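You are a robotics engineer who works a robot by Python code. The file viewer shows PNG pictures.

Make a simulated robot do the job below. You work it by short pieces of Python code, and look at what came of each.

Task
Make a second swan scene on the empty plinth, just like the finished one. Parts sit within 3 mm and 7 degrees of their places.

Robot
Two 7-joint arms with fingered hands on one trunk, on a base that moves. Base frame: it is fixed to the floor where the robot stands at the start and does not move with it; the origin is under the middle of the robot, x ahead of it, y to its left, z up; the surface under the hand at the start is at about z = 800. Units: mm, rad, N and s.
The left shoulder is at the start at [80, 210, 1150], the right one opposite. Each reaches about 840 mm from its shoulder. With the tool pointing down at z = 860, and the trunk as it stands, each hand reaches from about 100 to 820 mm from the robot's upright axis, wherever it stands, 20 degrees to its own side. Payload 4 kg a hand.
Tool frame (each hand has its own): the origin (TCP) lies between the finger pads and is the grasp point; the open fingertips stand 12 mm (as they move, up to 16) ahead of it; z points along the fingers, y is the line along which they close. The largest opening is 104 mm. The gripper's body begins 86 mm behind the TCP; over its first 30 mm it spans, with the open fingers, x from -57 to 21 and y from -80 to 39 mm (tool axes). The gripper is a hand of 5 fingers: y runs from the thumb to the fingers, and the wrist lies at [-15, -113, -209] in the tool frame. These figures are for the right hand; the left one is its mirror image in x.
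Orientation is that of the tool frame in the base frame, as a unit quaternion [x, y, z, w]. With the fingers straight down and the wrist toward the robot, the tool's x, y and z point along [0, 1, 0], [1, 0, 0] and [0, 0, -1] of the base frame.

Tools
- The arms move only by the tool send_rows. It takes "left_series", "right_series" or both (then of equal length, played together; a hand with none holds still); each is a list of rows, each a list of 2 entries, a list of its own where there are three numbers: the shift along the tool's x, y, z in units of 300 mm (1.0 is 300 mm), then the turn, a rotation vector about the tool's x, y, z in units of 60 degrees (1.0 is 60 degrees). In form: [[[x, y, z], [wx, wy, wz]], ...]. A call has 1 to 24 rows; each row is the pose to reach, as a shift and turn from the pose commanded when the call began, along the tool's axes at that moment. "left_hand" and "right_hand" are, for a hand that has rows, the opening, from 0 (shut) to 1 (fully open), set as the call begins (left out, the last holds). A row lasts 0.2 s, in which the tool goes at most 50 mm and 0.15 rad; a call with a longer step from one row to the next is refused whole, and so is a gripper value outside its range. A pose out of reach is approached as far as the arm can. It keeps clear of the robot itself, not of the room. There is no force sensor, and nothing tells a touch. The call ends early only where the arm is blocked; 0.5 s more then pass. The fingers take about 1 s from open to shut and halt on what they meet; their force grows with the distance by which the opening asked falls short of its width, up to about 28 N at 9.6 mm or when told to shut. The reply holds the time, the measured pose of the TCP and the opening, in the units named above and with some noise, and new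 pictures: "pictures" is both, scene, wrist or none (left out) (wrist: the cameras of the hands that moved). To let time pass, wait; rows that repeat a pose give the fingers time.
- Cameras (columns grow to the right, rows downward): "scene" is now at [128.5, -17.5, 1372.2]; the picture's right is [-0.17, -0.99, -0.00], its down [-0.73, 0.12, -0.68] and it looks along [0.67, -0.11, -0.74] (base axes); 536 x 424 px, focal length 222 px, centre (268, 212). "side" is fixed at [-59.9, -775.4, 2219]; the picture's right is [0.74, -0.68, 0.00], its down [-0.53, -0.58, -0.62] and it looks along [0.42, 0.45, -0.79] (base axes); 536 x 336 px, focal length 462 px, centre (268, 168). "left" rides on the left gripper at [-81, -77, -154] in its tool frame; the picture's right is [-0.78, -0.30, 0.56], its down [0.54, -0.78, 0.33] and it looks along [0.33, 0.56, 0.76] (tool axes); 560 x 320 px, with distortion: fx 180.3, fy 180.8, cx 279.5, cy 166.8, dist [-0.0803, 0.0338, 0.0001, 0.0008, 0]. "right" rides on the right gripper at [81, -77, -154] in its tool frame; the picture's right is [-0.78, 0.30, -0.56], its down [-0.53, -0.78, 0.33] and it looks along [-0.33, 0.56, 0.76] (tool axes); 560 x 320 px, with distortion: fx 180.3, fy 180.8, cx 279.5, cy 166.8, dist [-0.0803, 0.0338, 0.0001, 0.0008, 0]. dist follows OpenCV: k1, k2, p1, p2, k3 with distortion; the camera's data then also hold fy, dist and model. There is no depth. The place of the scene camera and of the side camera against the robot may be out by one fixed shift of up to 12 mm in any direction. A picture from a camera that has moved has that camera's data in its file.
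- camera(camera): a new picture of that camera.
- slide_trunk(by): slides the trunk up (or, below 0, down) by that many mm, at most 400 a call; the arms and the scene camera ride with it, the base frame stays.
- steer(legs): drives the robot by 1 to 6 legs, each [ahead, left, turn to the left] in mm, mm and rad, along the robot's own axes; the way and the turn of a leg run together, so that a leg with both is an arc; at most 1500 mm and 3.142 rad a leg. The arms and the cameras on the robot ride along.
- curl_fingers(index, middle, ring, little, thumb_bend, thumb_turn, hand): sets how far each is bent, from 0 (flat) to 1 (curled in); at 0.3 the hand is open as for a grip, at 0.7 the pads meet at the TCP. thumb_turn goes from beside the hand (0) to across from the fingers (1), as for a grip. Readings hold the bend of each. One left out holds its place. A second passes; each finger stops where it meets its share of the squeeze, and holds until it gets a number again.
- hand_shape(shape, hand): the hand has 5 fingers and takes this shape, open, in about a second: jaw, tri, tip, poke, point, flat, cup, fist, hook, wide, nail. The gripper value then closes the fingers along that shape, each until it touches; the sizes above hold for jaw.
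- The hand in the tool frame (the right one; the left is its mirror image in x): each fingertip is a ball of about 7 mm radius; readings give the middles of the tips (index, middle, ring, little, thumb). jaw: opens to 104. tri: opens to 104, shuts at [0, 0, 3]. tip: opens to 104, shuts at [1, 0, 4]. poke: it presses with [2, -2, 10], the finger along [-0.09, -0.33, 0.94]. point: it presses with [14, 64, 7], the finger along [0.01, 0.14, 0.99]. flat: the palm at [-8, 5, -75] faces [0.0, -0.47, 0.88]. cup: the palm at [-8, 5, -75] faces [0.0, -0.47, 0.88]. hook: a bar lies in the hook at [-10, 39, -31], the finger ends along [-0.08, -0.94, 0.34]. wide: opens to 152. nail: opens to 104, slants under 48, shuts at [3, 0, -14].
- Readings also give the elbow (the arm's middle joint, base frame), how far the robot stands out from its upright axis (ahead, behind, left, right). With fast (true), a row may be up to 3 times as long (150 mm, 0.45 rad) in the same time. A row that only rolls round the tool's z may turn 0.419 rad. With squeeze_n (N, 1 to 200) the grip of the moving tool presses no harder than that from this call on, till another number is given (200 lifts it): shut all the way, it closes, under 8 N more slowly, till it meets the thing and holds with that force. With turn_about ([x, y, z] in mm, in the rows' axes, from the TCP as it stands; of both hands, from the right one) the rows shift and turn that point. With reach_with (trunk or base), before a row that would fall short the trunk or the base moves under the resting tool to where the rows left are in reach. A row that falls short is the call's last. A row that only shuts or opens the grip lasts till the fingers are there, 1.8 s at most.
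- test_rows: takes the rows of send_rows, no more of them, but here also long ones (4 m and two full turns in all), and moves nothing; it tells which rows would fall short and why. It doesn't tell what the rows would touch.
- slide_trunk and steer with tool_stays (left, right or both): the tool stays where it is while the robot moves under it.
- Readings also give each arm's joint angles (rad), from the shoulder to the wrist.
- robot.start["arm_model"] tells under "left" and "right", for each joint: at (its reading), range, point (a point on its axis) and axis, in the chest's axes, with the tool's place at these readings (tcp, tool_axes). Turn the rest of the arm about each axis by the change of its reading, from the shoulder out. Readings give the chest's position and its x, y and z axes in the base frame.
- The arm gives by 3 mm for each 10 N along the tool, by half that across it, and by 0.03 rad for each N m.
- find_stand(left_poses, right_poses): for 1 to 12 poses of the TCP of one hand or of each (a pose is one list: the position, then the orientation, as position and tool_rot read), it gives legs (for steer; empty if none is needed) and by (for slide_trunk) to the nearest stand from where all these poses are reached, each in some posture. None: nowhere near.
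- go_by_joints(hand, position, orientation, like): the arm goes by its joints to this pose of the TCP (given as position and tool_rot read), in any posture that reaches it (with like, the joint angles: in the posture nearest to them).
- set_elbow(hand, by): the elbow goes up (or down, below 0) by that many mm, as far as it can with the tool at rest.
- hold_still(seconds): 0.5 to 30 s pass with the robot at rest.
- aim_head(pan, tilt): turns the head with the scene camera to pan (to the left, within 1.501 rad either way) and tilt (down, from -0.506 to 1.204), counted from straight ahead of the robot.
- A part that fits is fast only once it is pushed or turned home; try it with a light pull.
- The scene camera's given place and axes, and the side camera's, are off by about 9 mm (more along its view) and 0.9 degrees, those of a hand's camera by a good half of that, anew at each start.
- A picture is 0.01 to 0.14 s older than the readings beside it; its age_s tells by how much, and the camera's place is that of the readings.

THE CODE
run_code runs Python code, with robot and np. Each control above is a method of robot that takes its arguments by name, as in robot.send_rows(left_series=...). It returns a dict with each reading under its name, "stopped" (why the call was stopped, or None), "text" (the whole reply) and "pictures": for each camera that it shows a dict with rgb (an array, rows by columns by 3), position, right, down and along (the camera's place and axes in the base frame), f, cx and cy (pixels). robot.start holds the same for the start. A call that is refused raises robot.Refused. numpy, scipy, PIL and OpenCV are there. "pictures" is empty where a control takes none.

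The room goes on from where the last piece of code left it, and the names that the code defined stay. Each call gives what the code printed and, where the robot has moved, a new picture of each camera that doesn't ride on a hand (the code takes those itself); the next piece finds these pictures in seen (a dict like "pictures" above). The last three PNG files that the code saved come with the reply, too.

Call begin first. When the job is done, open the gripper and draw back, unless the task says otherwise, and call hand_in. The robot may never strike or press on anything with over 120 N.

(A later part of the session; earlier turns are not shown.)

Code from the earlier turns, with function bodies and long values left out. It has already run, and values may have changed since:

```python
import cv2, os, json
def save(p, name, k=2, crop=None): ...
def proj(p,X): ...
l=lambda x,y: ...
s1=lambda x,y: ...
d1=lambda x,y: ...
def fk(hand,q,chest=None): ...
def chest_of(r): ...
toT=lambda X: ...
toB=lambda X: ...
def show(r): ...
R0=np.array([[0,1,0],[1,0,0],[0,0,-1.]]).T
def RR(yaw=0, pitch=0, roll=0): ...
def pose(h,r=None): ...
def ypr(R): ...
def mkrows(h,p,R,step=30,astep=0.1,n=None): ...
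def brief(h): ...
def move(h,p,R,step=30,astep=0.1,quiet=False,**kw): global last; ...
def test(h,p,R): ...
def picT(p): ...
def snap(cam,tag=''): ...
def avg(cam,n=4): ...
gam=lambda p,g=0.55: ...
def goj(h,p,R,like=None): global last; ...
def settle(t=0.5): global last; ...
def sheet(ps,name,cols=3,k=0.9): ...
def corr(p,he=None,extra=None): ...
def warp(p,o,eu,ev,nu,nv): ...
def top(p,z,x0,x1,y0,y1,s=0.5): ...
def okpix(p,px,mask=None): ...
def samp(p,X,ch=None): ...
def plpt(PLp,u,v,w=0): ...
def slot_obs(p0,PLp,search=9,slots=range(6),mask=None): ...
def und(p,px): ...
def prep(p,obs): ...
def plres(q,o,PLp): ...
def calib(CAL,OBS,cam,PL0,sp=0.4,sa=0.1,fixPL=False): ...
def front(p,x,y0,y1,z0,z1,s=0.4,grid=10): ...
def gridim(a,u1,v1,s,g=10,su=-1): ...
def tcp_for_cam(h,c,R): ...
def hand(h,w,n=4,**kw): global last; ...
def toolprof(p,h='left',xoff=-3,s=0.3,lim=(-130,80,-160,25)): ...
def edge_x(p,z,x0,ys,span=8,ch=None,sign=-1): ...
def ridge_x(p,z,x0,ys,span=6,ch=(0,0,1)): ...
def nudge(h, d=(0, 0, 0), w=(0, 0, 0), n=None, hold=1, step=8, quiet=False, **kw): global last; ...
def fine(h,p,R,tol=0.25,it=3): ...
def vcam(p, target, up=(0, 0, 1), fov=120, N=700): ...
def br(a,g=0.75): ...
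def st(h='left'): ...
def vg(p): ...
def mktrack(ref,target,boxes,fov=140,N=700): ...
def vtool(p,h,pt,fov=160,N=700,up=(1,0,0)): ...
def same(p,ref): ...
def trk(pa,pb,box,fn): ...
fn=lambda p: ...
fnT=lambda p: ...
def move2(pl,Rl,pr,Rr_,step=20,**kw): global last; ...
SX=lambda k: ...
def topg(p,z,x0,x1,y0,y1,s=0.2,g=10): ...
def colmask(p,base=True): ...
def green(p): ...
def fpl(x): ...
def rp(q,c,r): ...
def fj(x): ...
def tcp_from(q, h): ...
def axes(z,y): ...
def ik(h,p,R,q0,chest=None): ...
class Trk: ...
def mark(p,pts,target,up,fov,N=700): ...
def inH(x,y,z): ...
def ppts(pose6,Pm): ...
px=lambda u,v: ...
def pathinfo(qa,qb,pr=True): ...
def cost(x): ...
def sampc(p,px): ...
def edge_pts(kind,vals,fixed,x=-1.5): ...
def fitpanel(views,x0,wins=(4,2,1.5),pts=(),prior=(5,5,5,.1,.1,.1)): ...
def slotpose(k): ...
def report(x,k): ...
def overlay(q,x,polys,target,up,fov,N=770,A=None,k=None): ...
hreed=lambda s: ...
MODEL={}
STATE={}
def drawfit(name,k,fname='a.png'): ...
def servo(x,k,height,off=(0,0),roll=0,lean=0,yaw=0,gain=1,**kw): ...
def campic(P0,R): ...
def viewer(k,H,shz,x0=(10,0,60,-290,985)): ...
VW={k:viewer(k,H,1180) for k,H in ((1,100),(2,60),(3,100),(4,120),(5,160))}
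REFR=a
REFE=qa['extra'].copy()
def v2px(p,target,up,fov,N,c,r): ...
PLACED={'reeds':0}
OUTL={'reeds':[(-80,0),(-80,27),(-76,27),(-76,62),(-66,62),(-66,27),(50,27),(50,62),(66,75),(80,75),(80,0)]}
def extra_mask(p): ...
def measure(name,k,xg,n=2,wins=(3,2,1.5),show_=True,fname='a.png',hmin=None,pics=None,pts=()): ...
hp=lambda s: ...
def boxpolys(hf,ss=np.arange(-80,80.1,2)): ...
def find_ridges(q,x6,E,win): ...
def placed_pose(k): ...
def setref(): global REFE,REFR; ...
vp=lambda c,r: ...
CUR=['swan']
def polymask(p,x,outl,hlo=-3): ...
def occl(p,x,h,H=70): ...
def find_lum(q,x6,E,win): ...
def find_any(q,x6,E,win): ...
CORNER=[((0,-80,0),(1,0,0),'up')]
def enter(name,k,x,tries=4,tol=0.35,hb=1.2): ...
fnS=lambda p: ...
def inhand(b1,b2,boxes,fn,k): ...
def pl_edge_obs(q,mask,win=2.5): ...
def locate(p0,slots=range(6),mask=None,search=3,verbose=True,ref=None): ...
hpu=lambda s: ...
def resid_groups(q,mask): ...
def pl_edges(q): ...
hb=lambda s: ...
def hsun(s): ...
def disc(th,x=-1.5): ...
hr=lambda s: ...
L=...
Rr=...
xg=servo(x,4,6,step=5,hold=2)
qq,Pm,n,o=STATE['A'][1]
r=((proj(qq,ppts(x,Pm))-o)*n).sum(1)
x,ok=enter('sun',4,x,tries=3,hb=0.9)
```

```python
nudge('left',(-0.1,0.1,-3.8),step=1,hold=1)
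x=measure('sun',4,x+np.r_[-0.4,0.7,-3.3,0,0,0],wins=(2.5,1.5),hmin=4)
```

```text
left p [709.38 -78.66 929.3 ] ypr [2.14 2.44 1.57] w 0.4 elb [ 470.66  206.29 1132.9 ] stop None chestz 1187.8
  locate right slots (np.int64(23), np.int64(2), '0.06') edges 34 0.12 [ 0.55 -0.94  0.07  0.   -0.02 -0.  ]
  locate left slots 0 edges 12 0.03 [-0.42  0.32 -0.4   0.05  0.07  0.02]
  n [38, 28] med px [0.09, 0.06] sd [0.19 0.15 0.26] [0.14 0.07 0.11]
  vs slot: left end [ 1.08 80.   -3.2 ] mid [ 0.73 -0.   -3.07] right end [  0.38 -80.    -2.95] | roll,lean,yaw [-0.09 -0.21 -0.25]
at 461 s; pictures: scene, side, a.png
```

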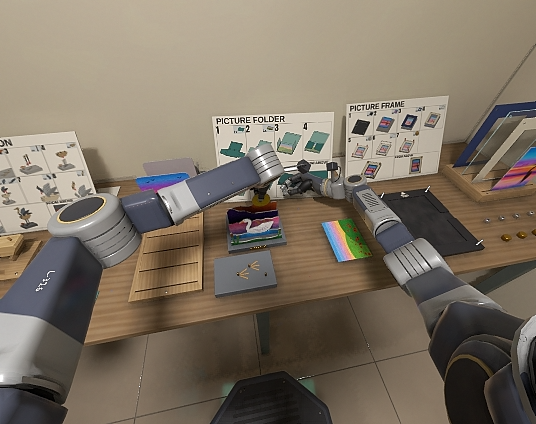

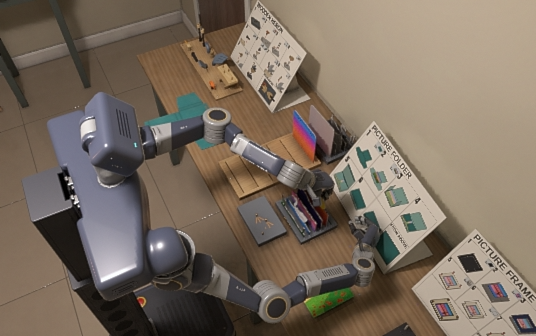

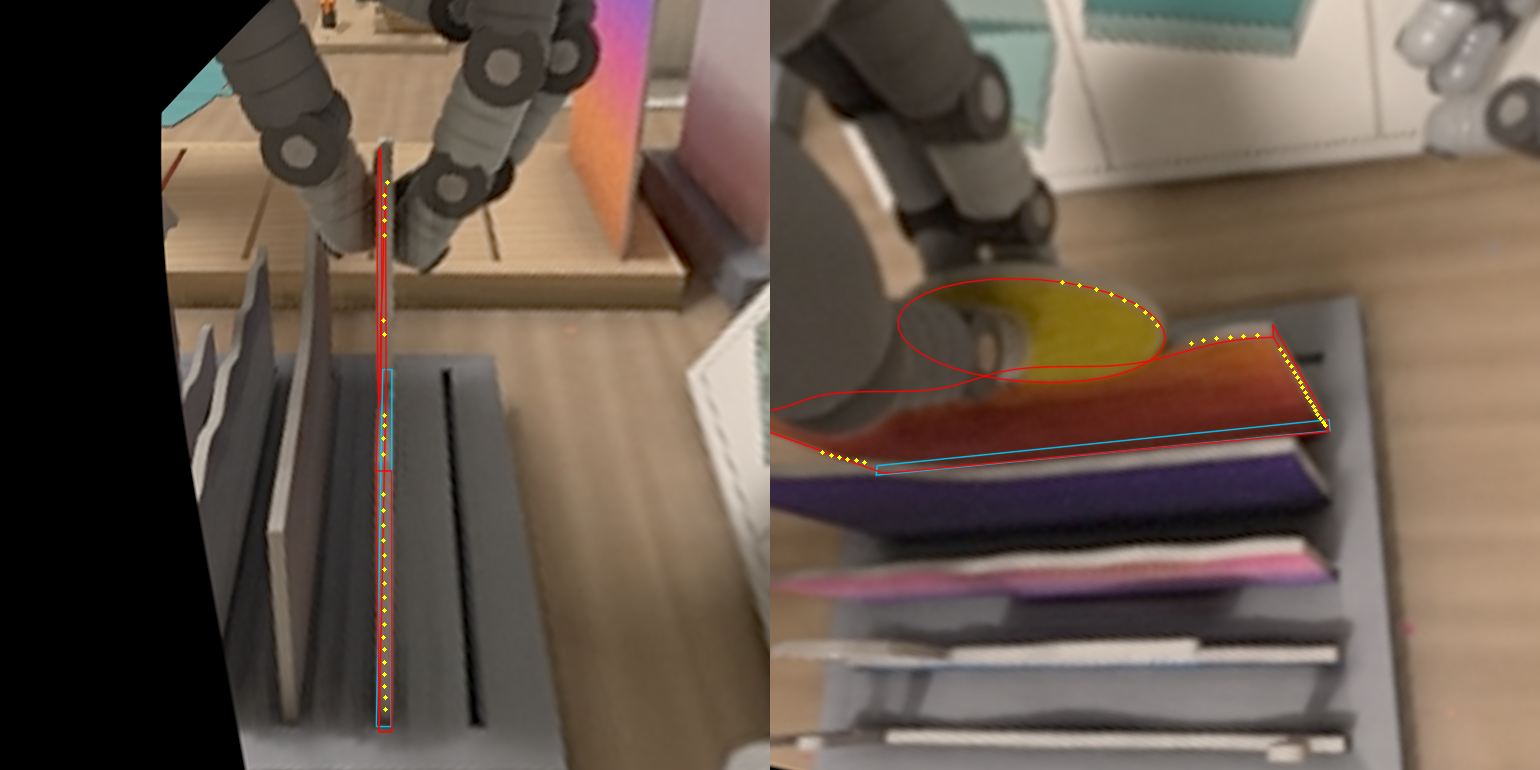

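```python
nudge('left',(0,0,-4),step=1,hold=1)
x=measure('sun',4,x+np.r_[0,0,-4,0,0,0],wins=(2.5,1.5),hmin=10)
```

```text
left p [709.16 -78.21 923.5 ] ypr [2.14 2.44 1.57] w 0.4 elb [ 469.22  205.08 1138.9 ] stop None chestz 1187.6
  locate right slots (np.int64(23), np.int64(2), '0.06') edges 33 0.09 [ 0.62 -0.66 -0.07 -0.   -0.02  0.01]
  locate left slots 0 edges 14 0.05 [-0.43  0.73  0.29  0.12  0.06  0.03]
  n [36, 27] med px [0.08, 0.15] sd [0.19 0.17 0.29] [0.16 0.08 0.11]
  vs slot: left end [ 1.13 79.4  -6.99] mid [ 0.45 -0.59 -6.81] right end [ -0.23 -80.59  -6.62] | roll,lean,yaw [-0.14 -0.29 -0.49]
at 462 s; pictures: scene, side, a.png
```

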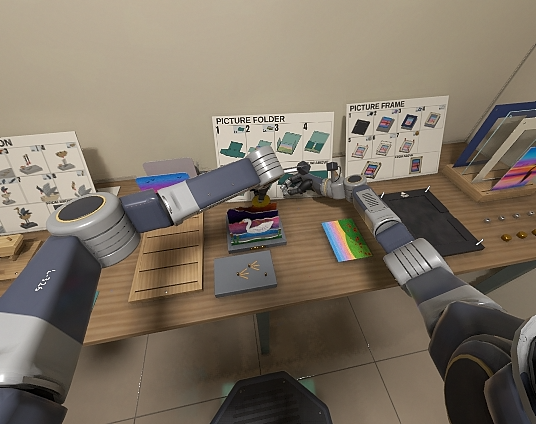

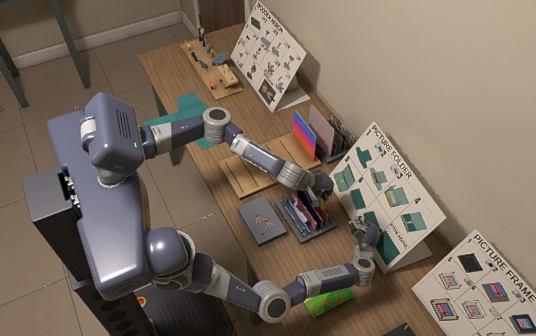

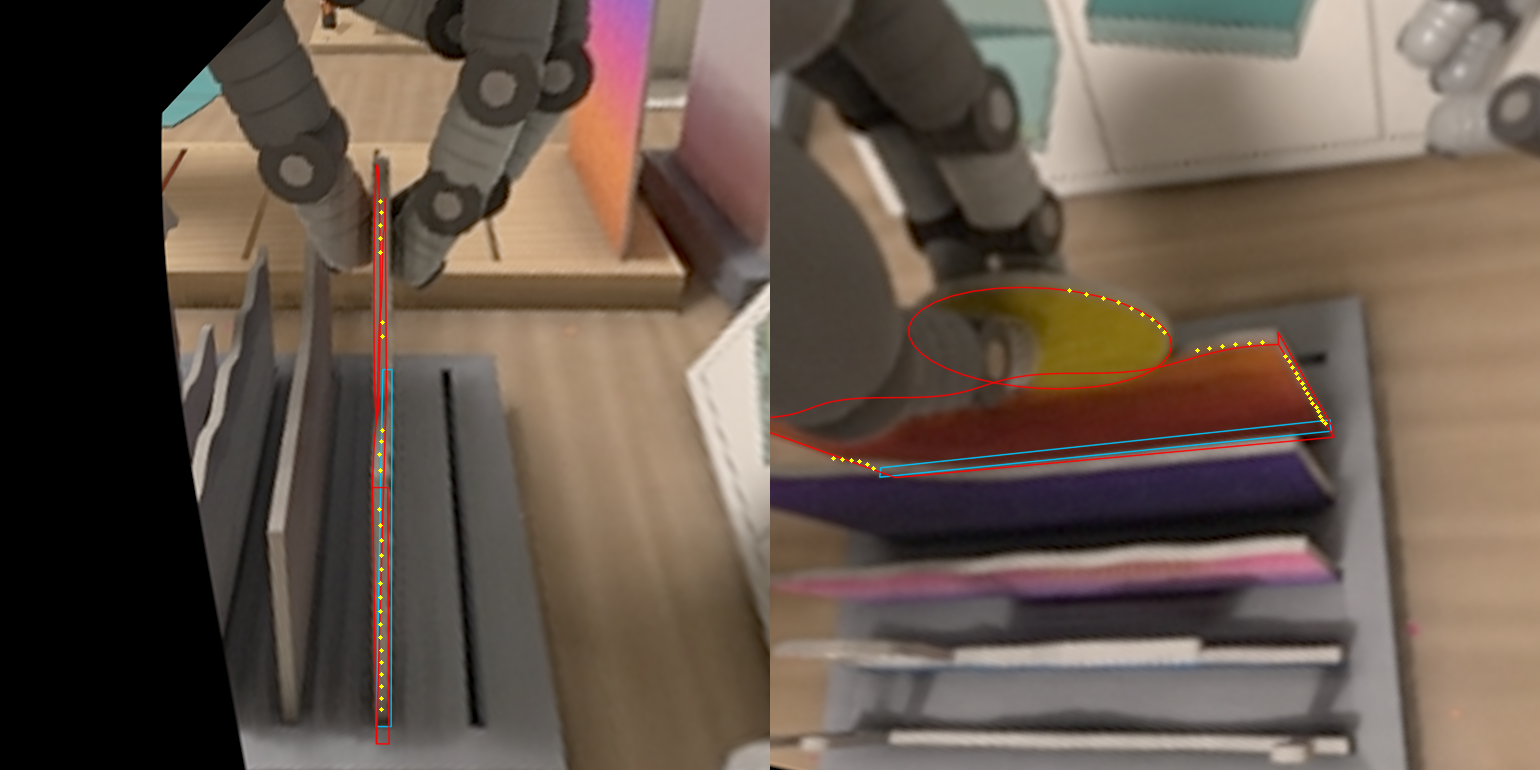

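```python
nudge('left',(0.5,0.3,-4),step=1.3,hold=1)
x=measure('sun',4,x+np.r_[0,0,-4,0,0,0],wins=(2.5,1.5),hmin=16,show_=False)
hand('left',11,4)
x=measure('sun',4,x+np.r_[0,0,-1,0,0,0],wins=(2.5,1.5),hmin=16)
```

```text
left p [709.55 -78.52 921.4 ] ypr [2.14 2.44 1.57] w 0.4 elb [ 471.37  203.17 1133.8 ] stop None chestz 1187.6
  locate right slots (np.int64(23), np.int64(2), '0.08') edges 34 0.09 [ 0.49 -0.6  -0.03 -0.   -0.02  0.01]
  locate left slots 0 edges 17 0.07 [-0.35  0.75  0.69  0.13  0.03 -0.02]
  n [33, 25] med px [0.08, 0.09] sd [0.24 0.19 0.27] [0.16 0.09 0.13]
  vs slot: left end [  1.37  80.4  -12.02] mid [  0.82   0.41 -11.8 ] right end [  0.27 -79.59 -11.58] | roll,lean,yaw [-0.16 -0.28 -0.39]
  left width 10.2 tips [[-8.3, 12.6, 3.8], [8.9, 12.1, 3.7], [25.2, -7.2, -54.7], [36.3, -7.3, -63.0], [-0.1, -13.5, 3.3]] [0.66, 0.67, 0.95, 0.97, 0.66, 1.0]
  locate right slots (np.int64(23), np.int64(2), '0.07') edges 33 0.10 [ 0.58 -0.93  0.09  0.01 -0.02  0.01]
  locate left slots 0 edges 17 0.05 [-0.25  0.59  0.8   0.11  0.02 -0.02]
  n [33, 23] med px [0.09, 0.07] sd [0.25 0.2  0.4 ] [0.19 0.13 0.15]
  vs slot: left end [ -2.59  80.35 -10.15] mid [ -1.27   0.36 -10.47] right end [  0.05 -79.63 -10.8 ] | roll,lean,yaw [0.23 0.17 0.94]
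at 465 s; pictures: scene, side, a.png
```

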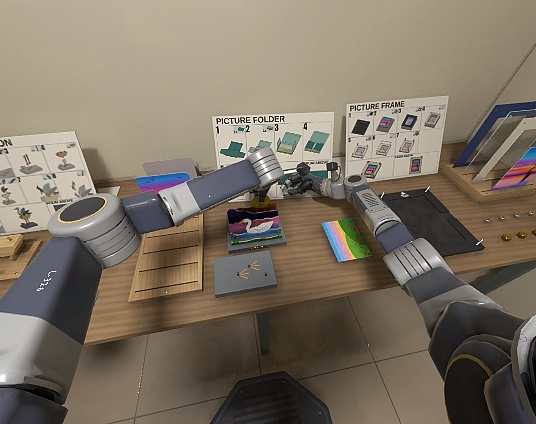

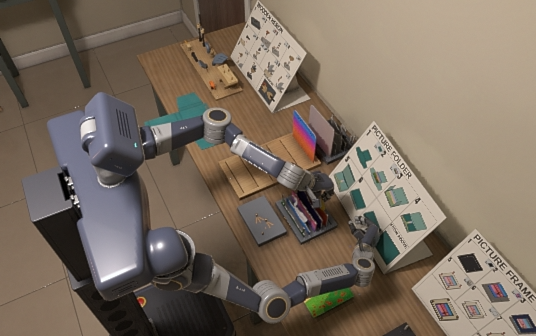

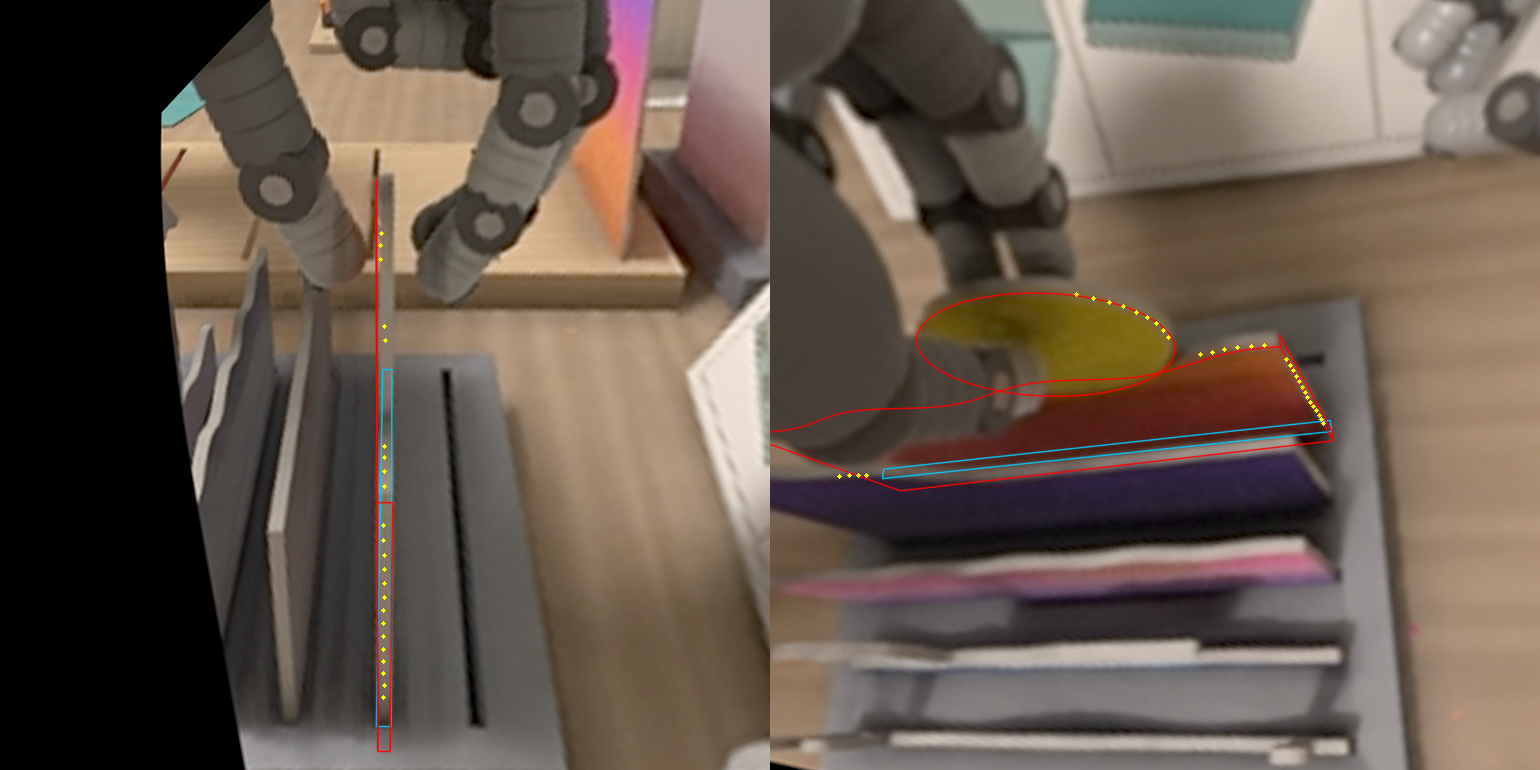

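```python
nudge('left',(0,0,30),step=6,hold=0); nudge('left',(0,0,70),step=15)
PLACED['sun']=4
b0=avg('left',2); a0=avg('right',2)
test('left',np.array([820.7,214,1010]),R0); test('left',np.array([820.7,214,960]),R0); test('left',np.array([820.7,214,1100]),R0)
move('left',np.array([740,260,1025]),R0,step=25,left_hand=16/104)
b1=avg('left',3)
sheet([front(corr(b1),xx,115,315,800,1000,0.25) for xx in (819.2,821.2)],'a.png',2,1); save(b1,'c.png',2)
save(topg(corr(b1),819.5,690,900,110,320,0.25),'b.png',1)
```

```text
left p [709.94 -76.86 951.9 ] ypr [2.14 2.44 1.57] w 10.2 elb [ 466.84  203.11 1148.7 ] stop None chestz 1187.6
  left p [ 710.2   -78.24 1020.9 ] ypr [2.14 2.44 1.57] w 10.2 elb [ 473.44  200.81 1184.3 ] stop None chestz 1183.0
every row is in reach
left fingertips at the last pose, as now bent (base frame): [[858.0, -13.0, 1006.0], [862.0, 5.0, 1007.0], [848.0, 25.0, 1065.0], [850.0, 36.0, 1072.0], [836.0, 2.0, 1007.0]]
every row is in reach
left fingertips at the last pose, as now bent (base frame): [[858.0, -13.0, 956.0], [862.0, 5.0, 957.0], [848.0, 25.0, 1015.0], [850.0, 36.0, 1022.0], [836.0, 2.0, 957.0]]
every row is in reach
left fingertips at the last pose, as now bent (base frame): [[858.0, -13.0, 1096.0], [863.0, 4.0, 1097.0], [848.0, 24.0, 1155.0], [850.0, 35.0, 1162.0], [836.0, 2.0, 1097.0]]
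  left p [ 740.12  260.13 1025.5 ] ypr [-0.   -0.22  0.46] w 15.7 elb [ 379.16  426.99 1157.4 ] stop None chestz 1185.4
at 472 s; pictures: scene, side, a.png, c.png, b.png
```

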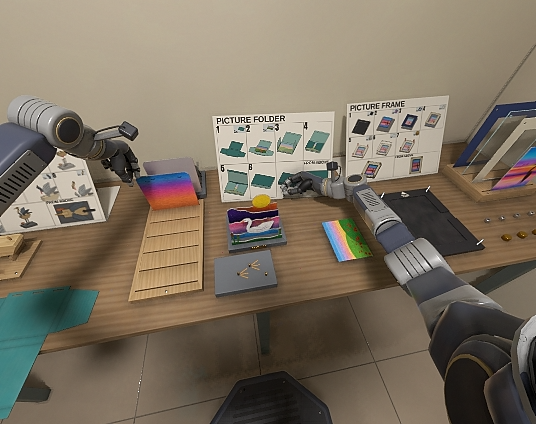

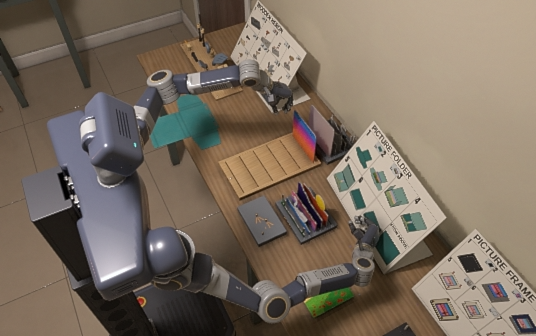

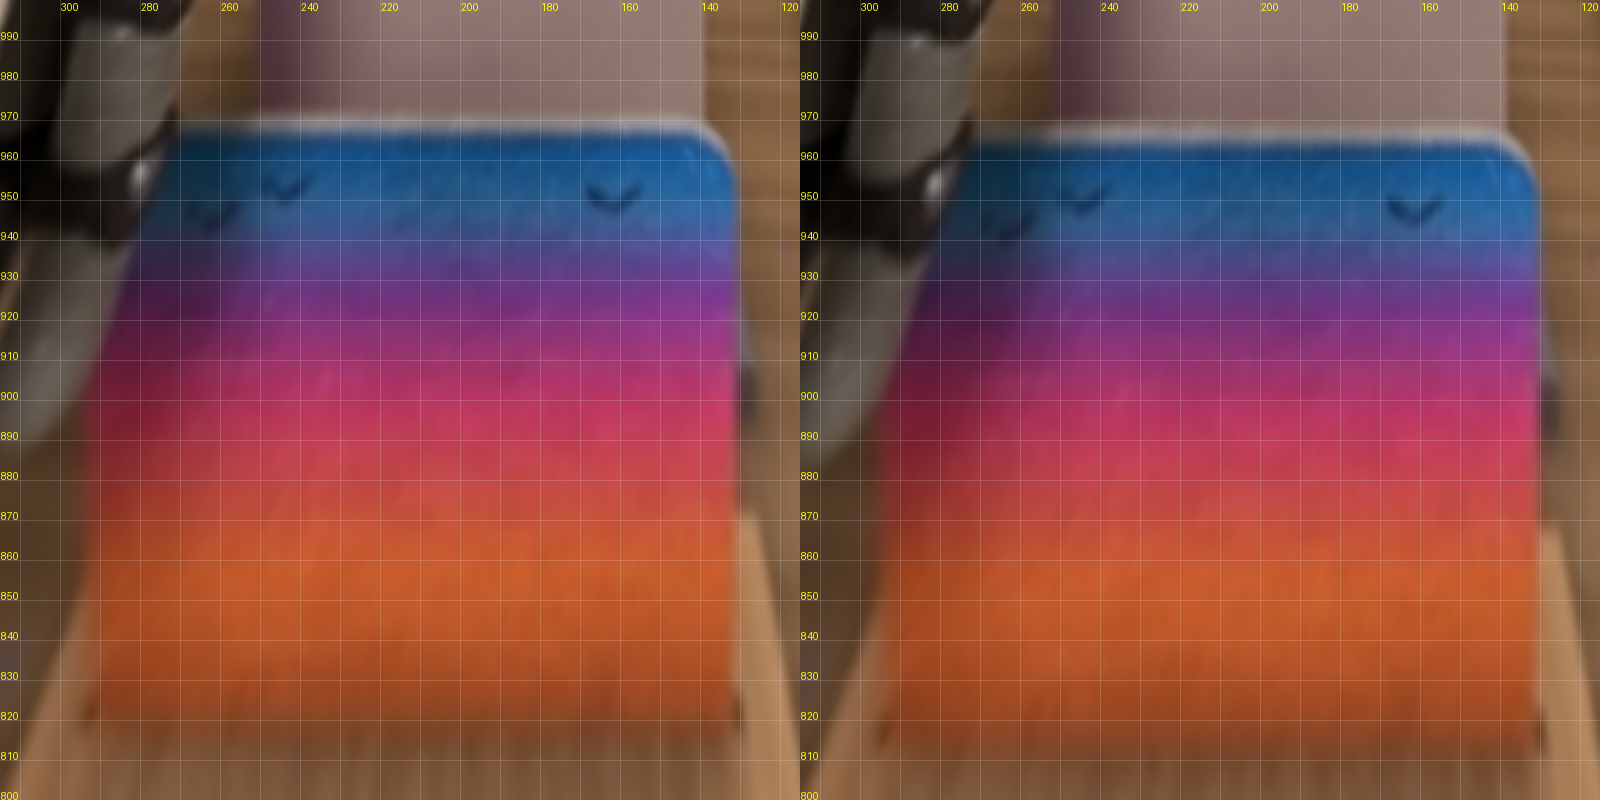

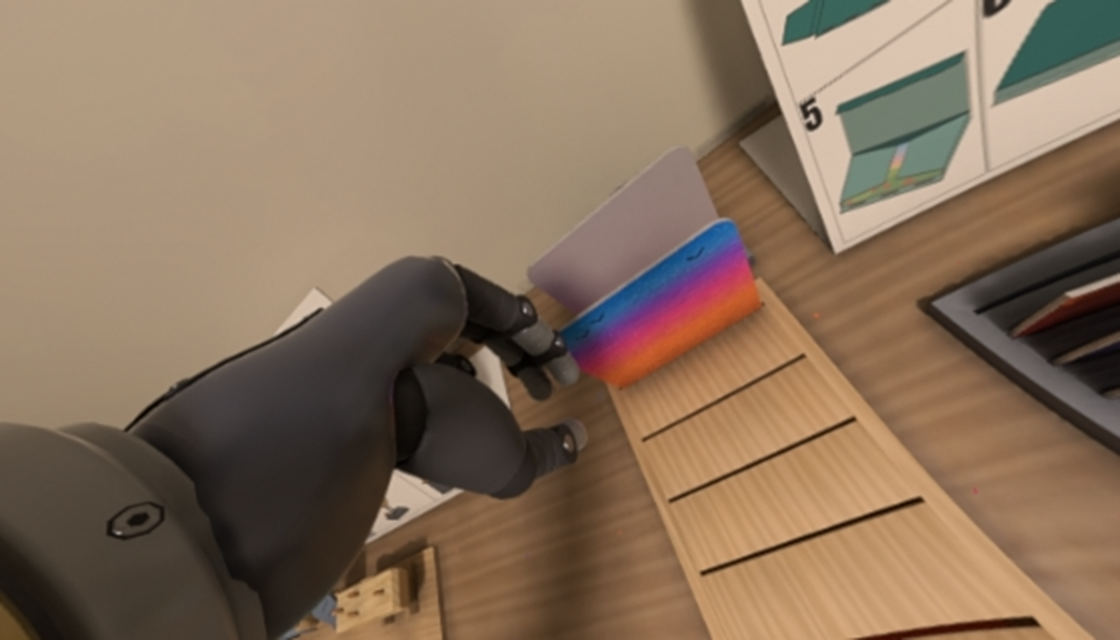

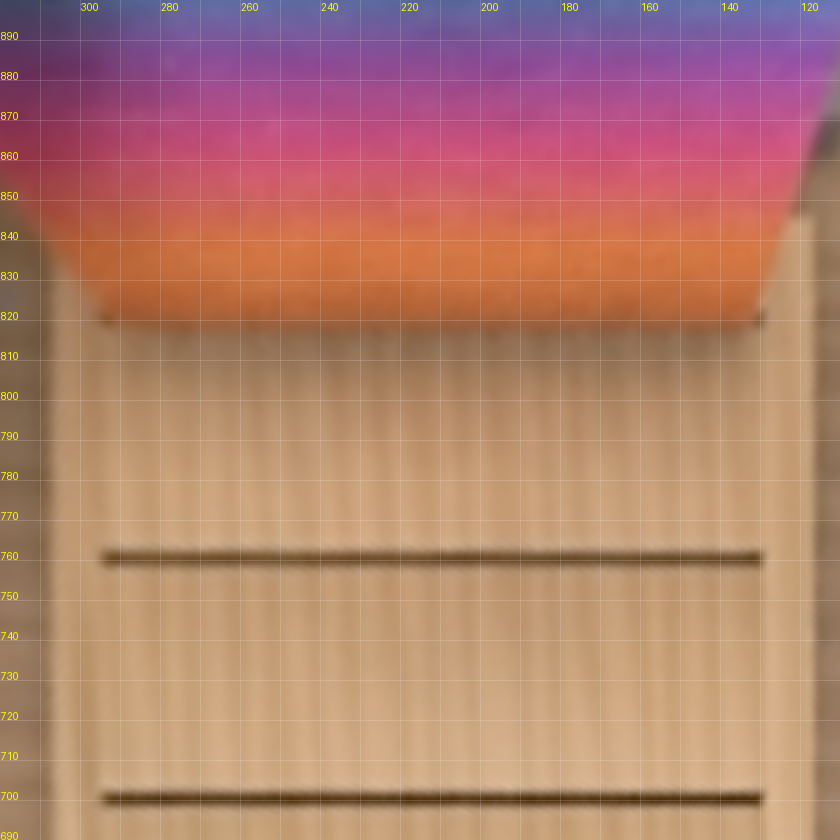

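```python
move('right',*VW[5],step=6,astep=0.03)
q=setref(); print(SX(5))
im=overlay(q,placed_pose(4),MODEL['sun']['polys'],(SX(5),-100,890),(0,0,1),260,k=5)
# side view of the sky's right edge (plane y=132)
def sidev(p,y,x0,x1,z0,z1,s=0.25):
    a_=br(warp(p,[x0,y,z1],[s,0,0],[0,0,-s],int((x1-x0)/s),int((z1-z0)/s))).astype(np.uint8); a_=np.ascontiguousarray(a_)
    for xx in range(int(np.ceil(x0/10))*10,int(x1),10):
        c=int((xx-x0)/s); a_[:,c]=(0.7*a_[:,c]+0.3*255); 
        if xx%20==0: cv2.putText(a_,str(xx),(c+2,12),0,0.38,(255,255,0),1)
    for zz in range(int(np.ceil(z0/10))*10+10,int(z1),10):
        r=int((z1-zz)/s); a_[r]=(0.7*a_[r]+0.3*255); cv2.putText(a_,str(zz),(2,r-2),0,0.38,(255,255,0),1)
    return a_
save(im,'a.png',1)
sheet([sidev(q,132.5,770,930,800,1000),sidev(corr(a0),132.5,770,930,800,1000)],'b.png',2,1); save(REFR,'c.png',2)
```

```text
right p [ 791.36 -179.15  869.4 ] ypr [-16.31 -16.2   61.96] w 7.4 elb [ 387.82 -343.33 1019.4 ] stop None chestz 1185.4
  locate right slots (np.int64(23), np.int64(2), '0.08') edges 33 0.11 [-0.69  0.62  0.63 -0.14  0.03  0.  ]
  viewer at [ 729.9  -276.59 1018.97]
731.3124017841975
at 473 s; pictures: scene, side, a.png, b.png, c.png
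```

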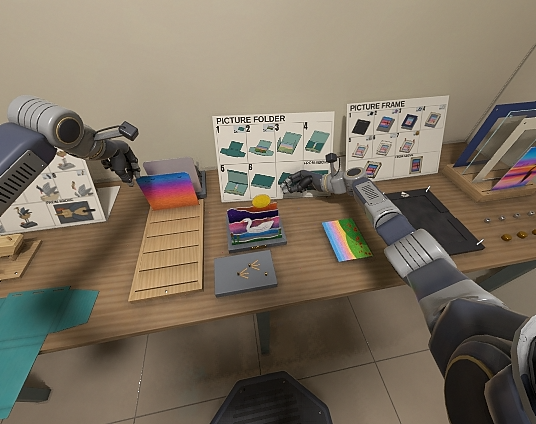

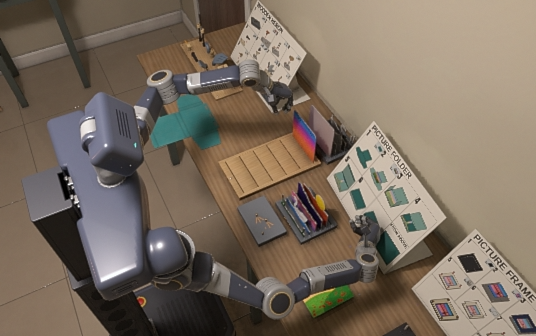

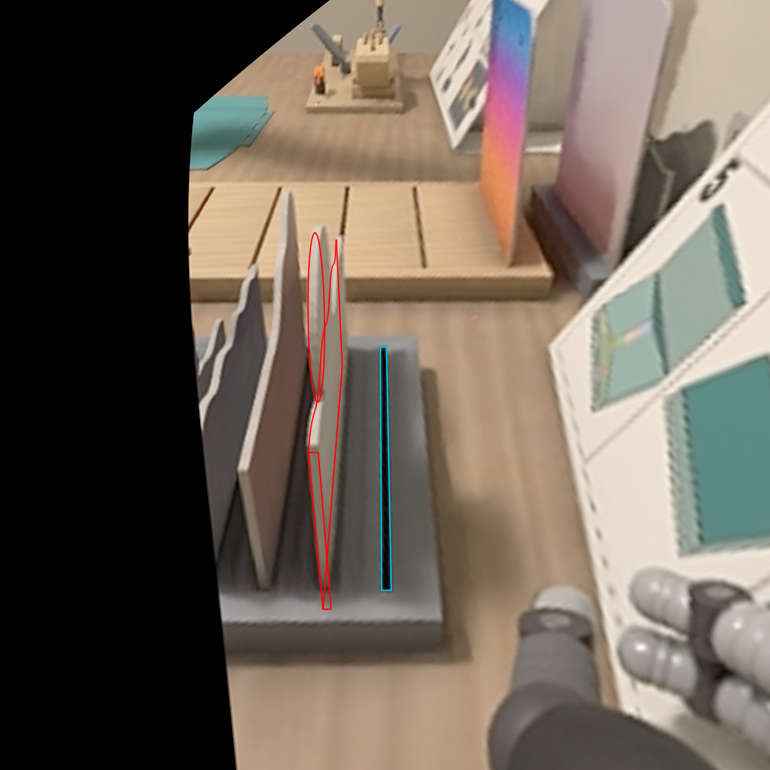

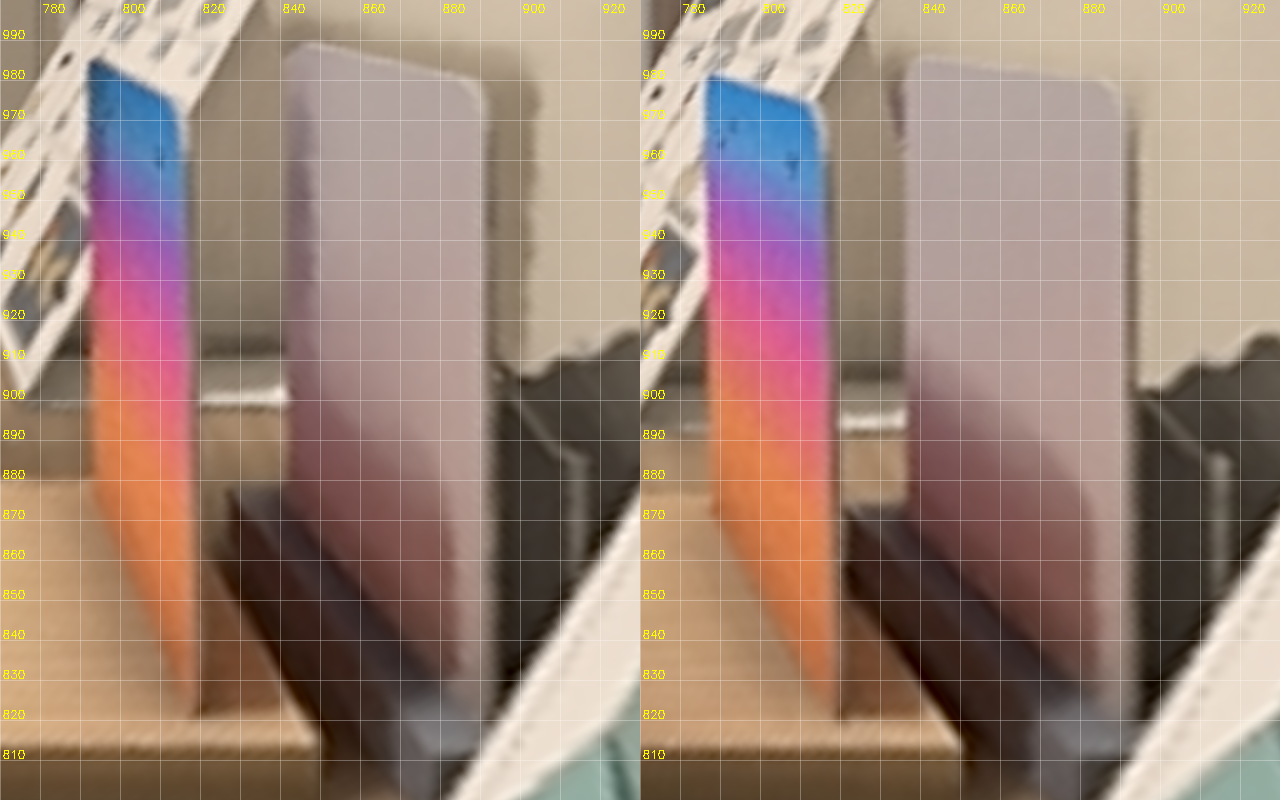

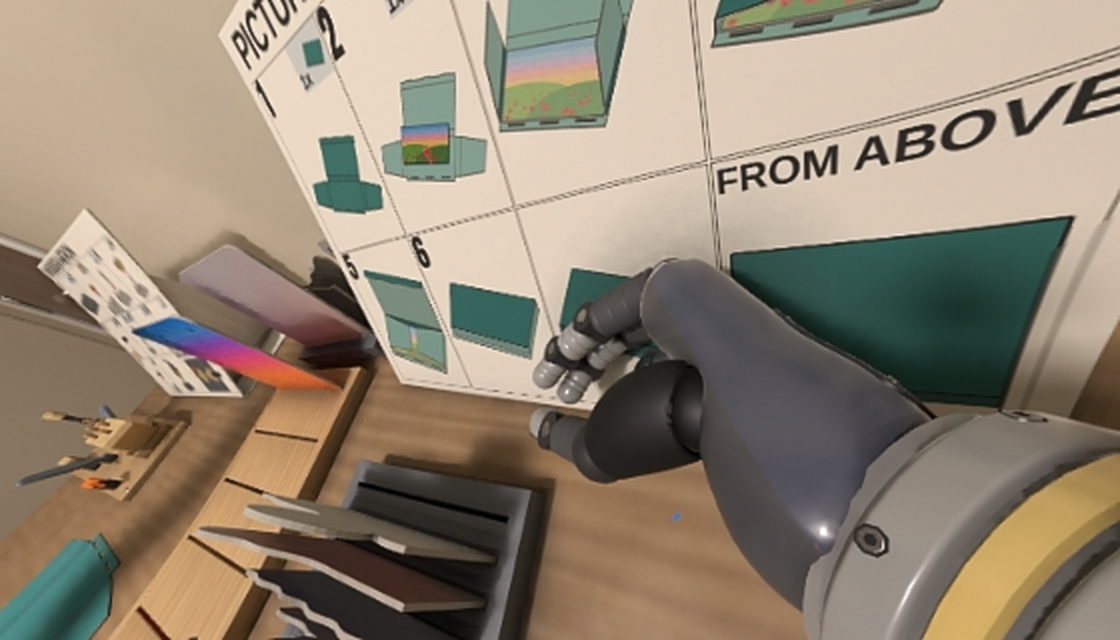

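```python
move('left',np.array([817,213,1015]),R0,step=16)
T=Trk('left'); T.to((817,213,992),3)
a=avg('right',2); b=avg('left',2)
sheet([sidev(corr(a,None,REFE),213,740,915,900,1075),br(vtool(b,'left',(0,0,-15),fov=150,N=700))],'a.png',2,1)
```

```text
left p [ 818.71  213.13 1016.1 ] ypr [-0.09 -0.3  -0.2 ] w 15.7 elb [ 431.16  352.14 1164.3 ] stop None chestz 1183.6
  est [816.94 212.93 992.05] read [816.75 212.72 992.2   -0.09  -0.14  -0.18]
at 477 s; pictures: scene, side, a.png
```

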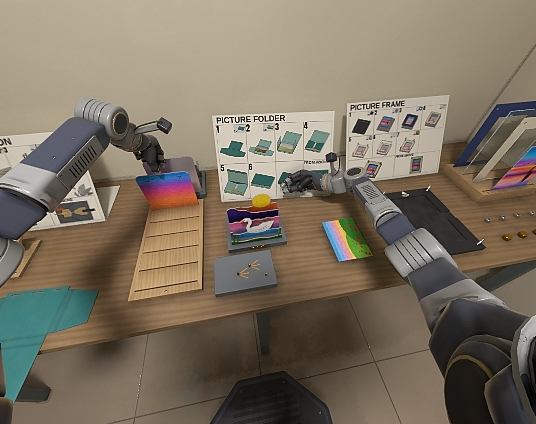

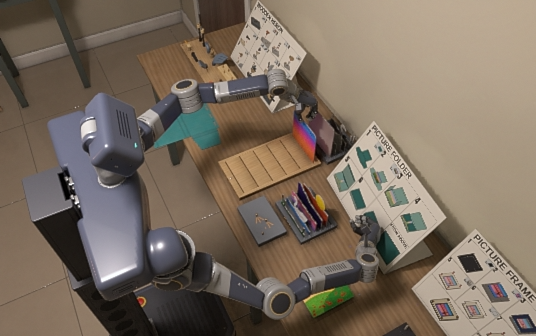

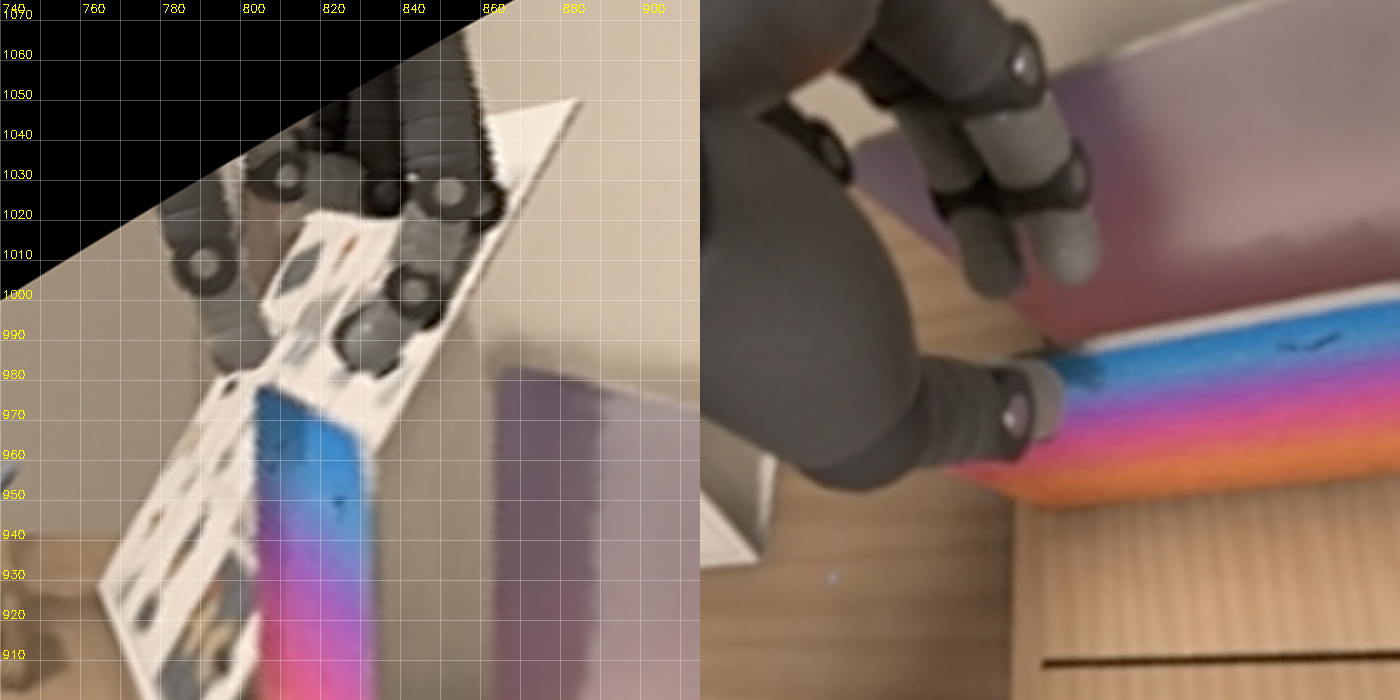

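```python
T.to((818.3,213,961.5),4)
a=avg('right',2); b=avg('left',2)
HS=168.0; RC=14.0
def hsky(s):
    s=abs(float(s)); return HS if s<=80-RC else HS-RC+np.sqrt(max(RC**2-(s-80+RC)**2,0))
L=edge_pts('bottom',np.arange(-76,78,3.5),0)+edge_pts('right',np.arange(6,150,5.),-80)+edge_pts('top',np.arange(-64,-14,3.),hsky)+edge_pts('left',np.arange(5,45,5.),80)
Rr=[((0,-80,h_),(0,0,1),1) for h_ in np.arange(4,80,4.)]+[((0,-80,h_),(0,0,1),0) for h_ in np.arange(82,152,5.)]+CORNER*2
MODEL['sky']=dict(H=168,fov=230,zc=900,left=L,right=Rr,polys=boxpolys(hsky))
OUTL['sky']=[(-80,0),(-80,160),(-72,168),(72,168),(80,160),(80,0)]
CUR[0]='sky'
xr=np.r_[820.5,213,803.5,0,-0.021,0]
sheet([sidev(corr(a,None,REFE),213,740,932.5,880,1072.5),overlay(corr(b),xr,MODEL['sky']['polys'],(819,190,900),(1,0,0),220)],'a.png',2,1)
```

```text
est [818.08 213.02 961.2 ] read [816.53 213.18 959.1   -0.09  -0.14  -0.18]
at 480 s; pictures: scene, side, a.png
```

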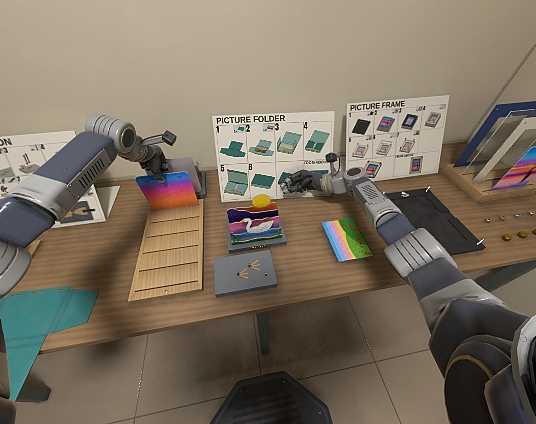

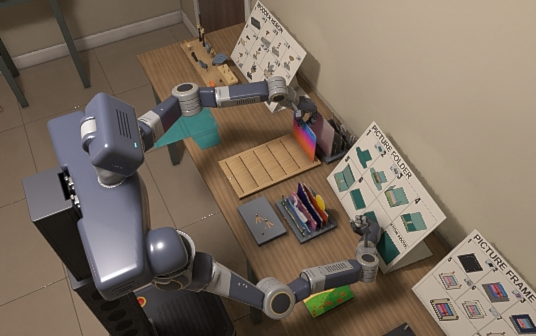

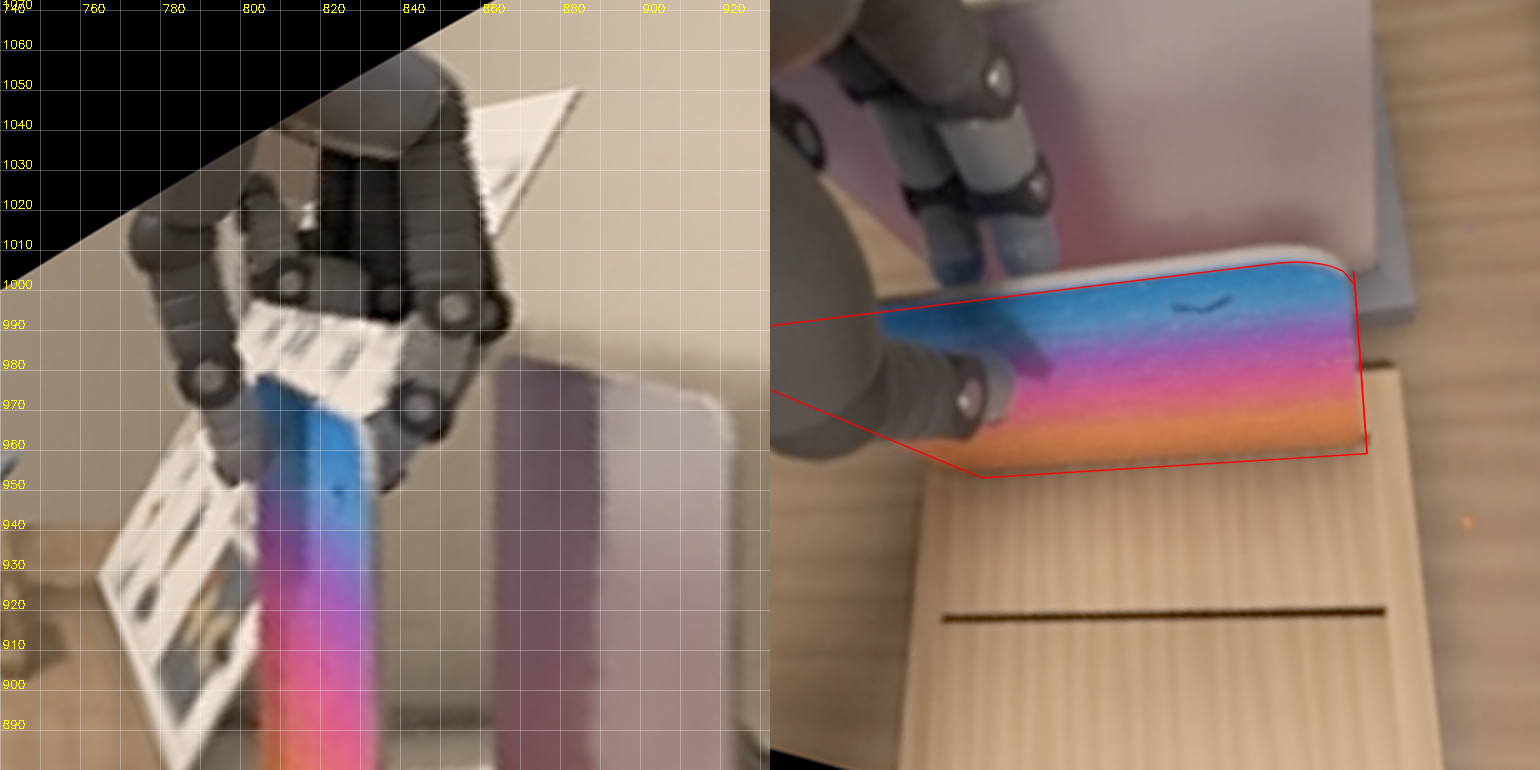

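```python
nudge('left',(1.8,0,0),quiet=True)
hand('left',0,6,squeeze_n=8)
nudge('left',(0,0,12),step=3,hold=0); nudge('left',(0,0,20),step=5)
b=avg('left',2); a=snap('right')
P=pose('left')[0]; xg=np.r_[P[0],P[1],P[2]-157.7,0,0,0]
sheet([sidev(corr(a,None,REFE),133,740,932.5,815,1007.5),overlay(corr(b),xg,MODEL['sky']['polys'],(819,190,930),(1,0,0),220)],'a.png',2,1)
```

```text
left width 0.0 tips [[-8.2, 6.7, 3.4], [8.1, 7.1, 3.9], [25.0, -6.4, -64.7], [36.9, -6.0, -70.5], [0.1, -6.0, 3.0]] [0.69, 0.7, 1.0, 1.0, 0.7, 1.0]
  left p [820.41 212.96 972.5 ] ypr [-0.    0.02 -0.16] w 0.0 elb [ 430.65  354.07 1143.2 ] stop None chestz 1184.8
  left p [818.72 212.72 993.1 ] ypr [-0.   -0.14 -0.18] w 0.0 elb [ 433.53  354.1  1151.7 ] stop None chestz 1184.8
at 485 s; pictures: scene, side, a.png
```

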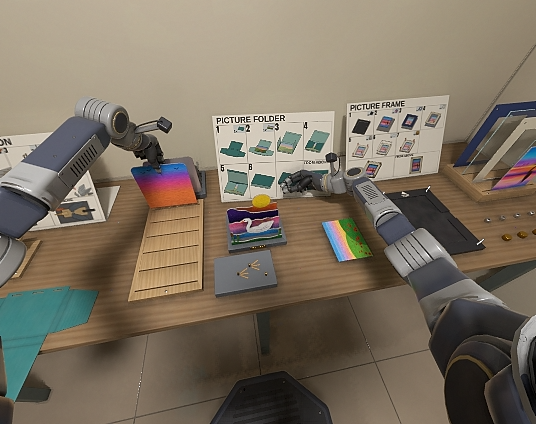

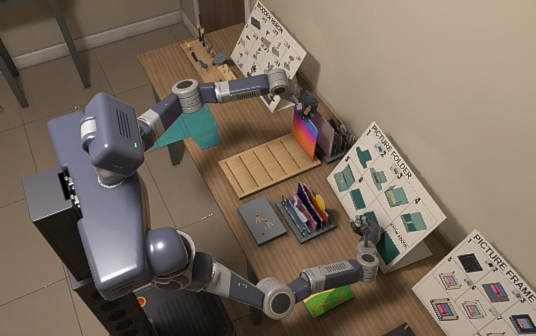

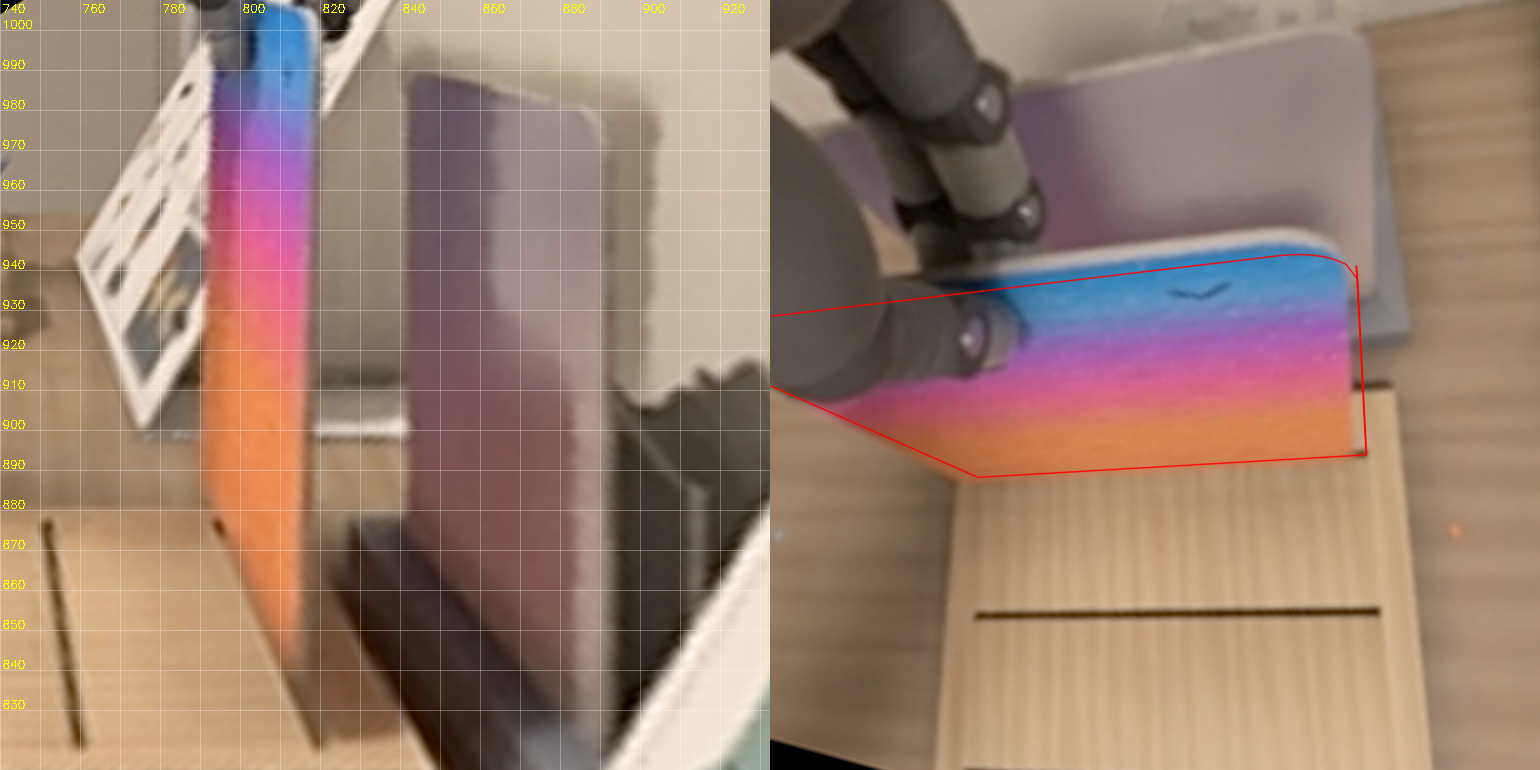

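```python
move('left',np.array([760,200,1022]),R0,step=14,quiet=True)
move('left',np.array([750,-54,1022]),R0,step=20)
move('left',np.array([738,-54,1006]),R0,step=6)
a=avg('right',2); b=avg('left',2)
P=pose('left')[0]; xg=np.r_[P[0]-4,P[1]+4,P[2]-157.7,0.025,0.03,0]
tg=(SX(5),-131,915); tl=(SX(5),-75,925)
sheet([br(vcam(a,tg,fov=210,N=800)),br(vcam(b,tl,up=(1,0,0),fov=200,N=800))],'a.png',2,1)
```

```text
left p [ 748.31  -55.63 1020.1 ] ypr [-0.    0.09 -0.07] w 0.0 elb [ 472.51  209.46 1181.4 ] stop None chestz 1183.9
  left p [ 739.29  -55.52 1006.2 ] ypr [-0.    0.09 -0.07] w 0.0 elb [ 469.62  218.11 1171.1 ] stop None chestz 1183.9
at 491 s; pictures: scene, side, a.png
```

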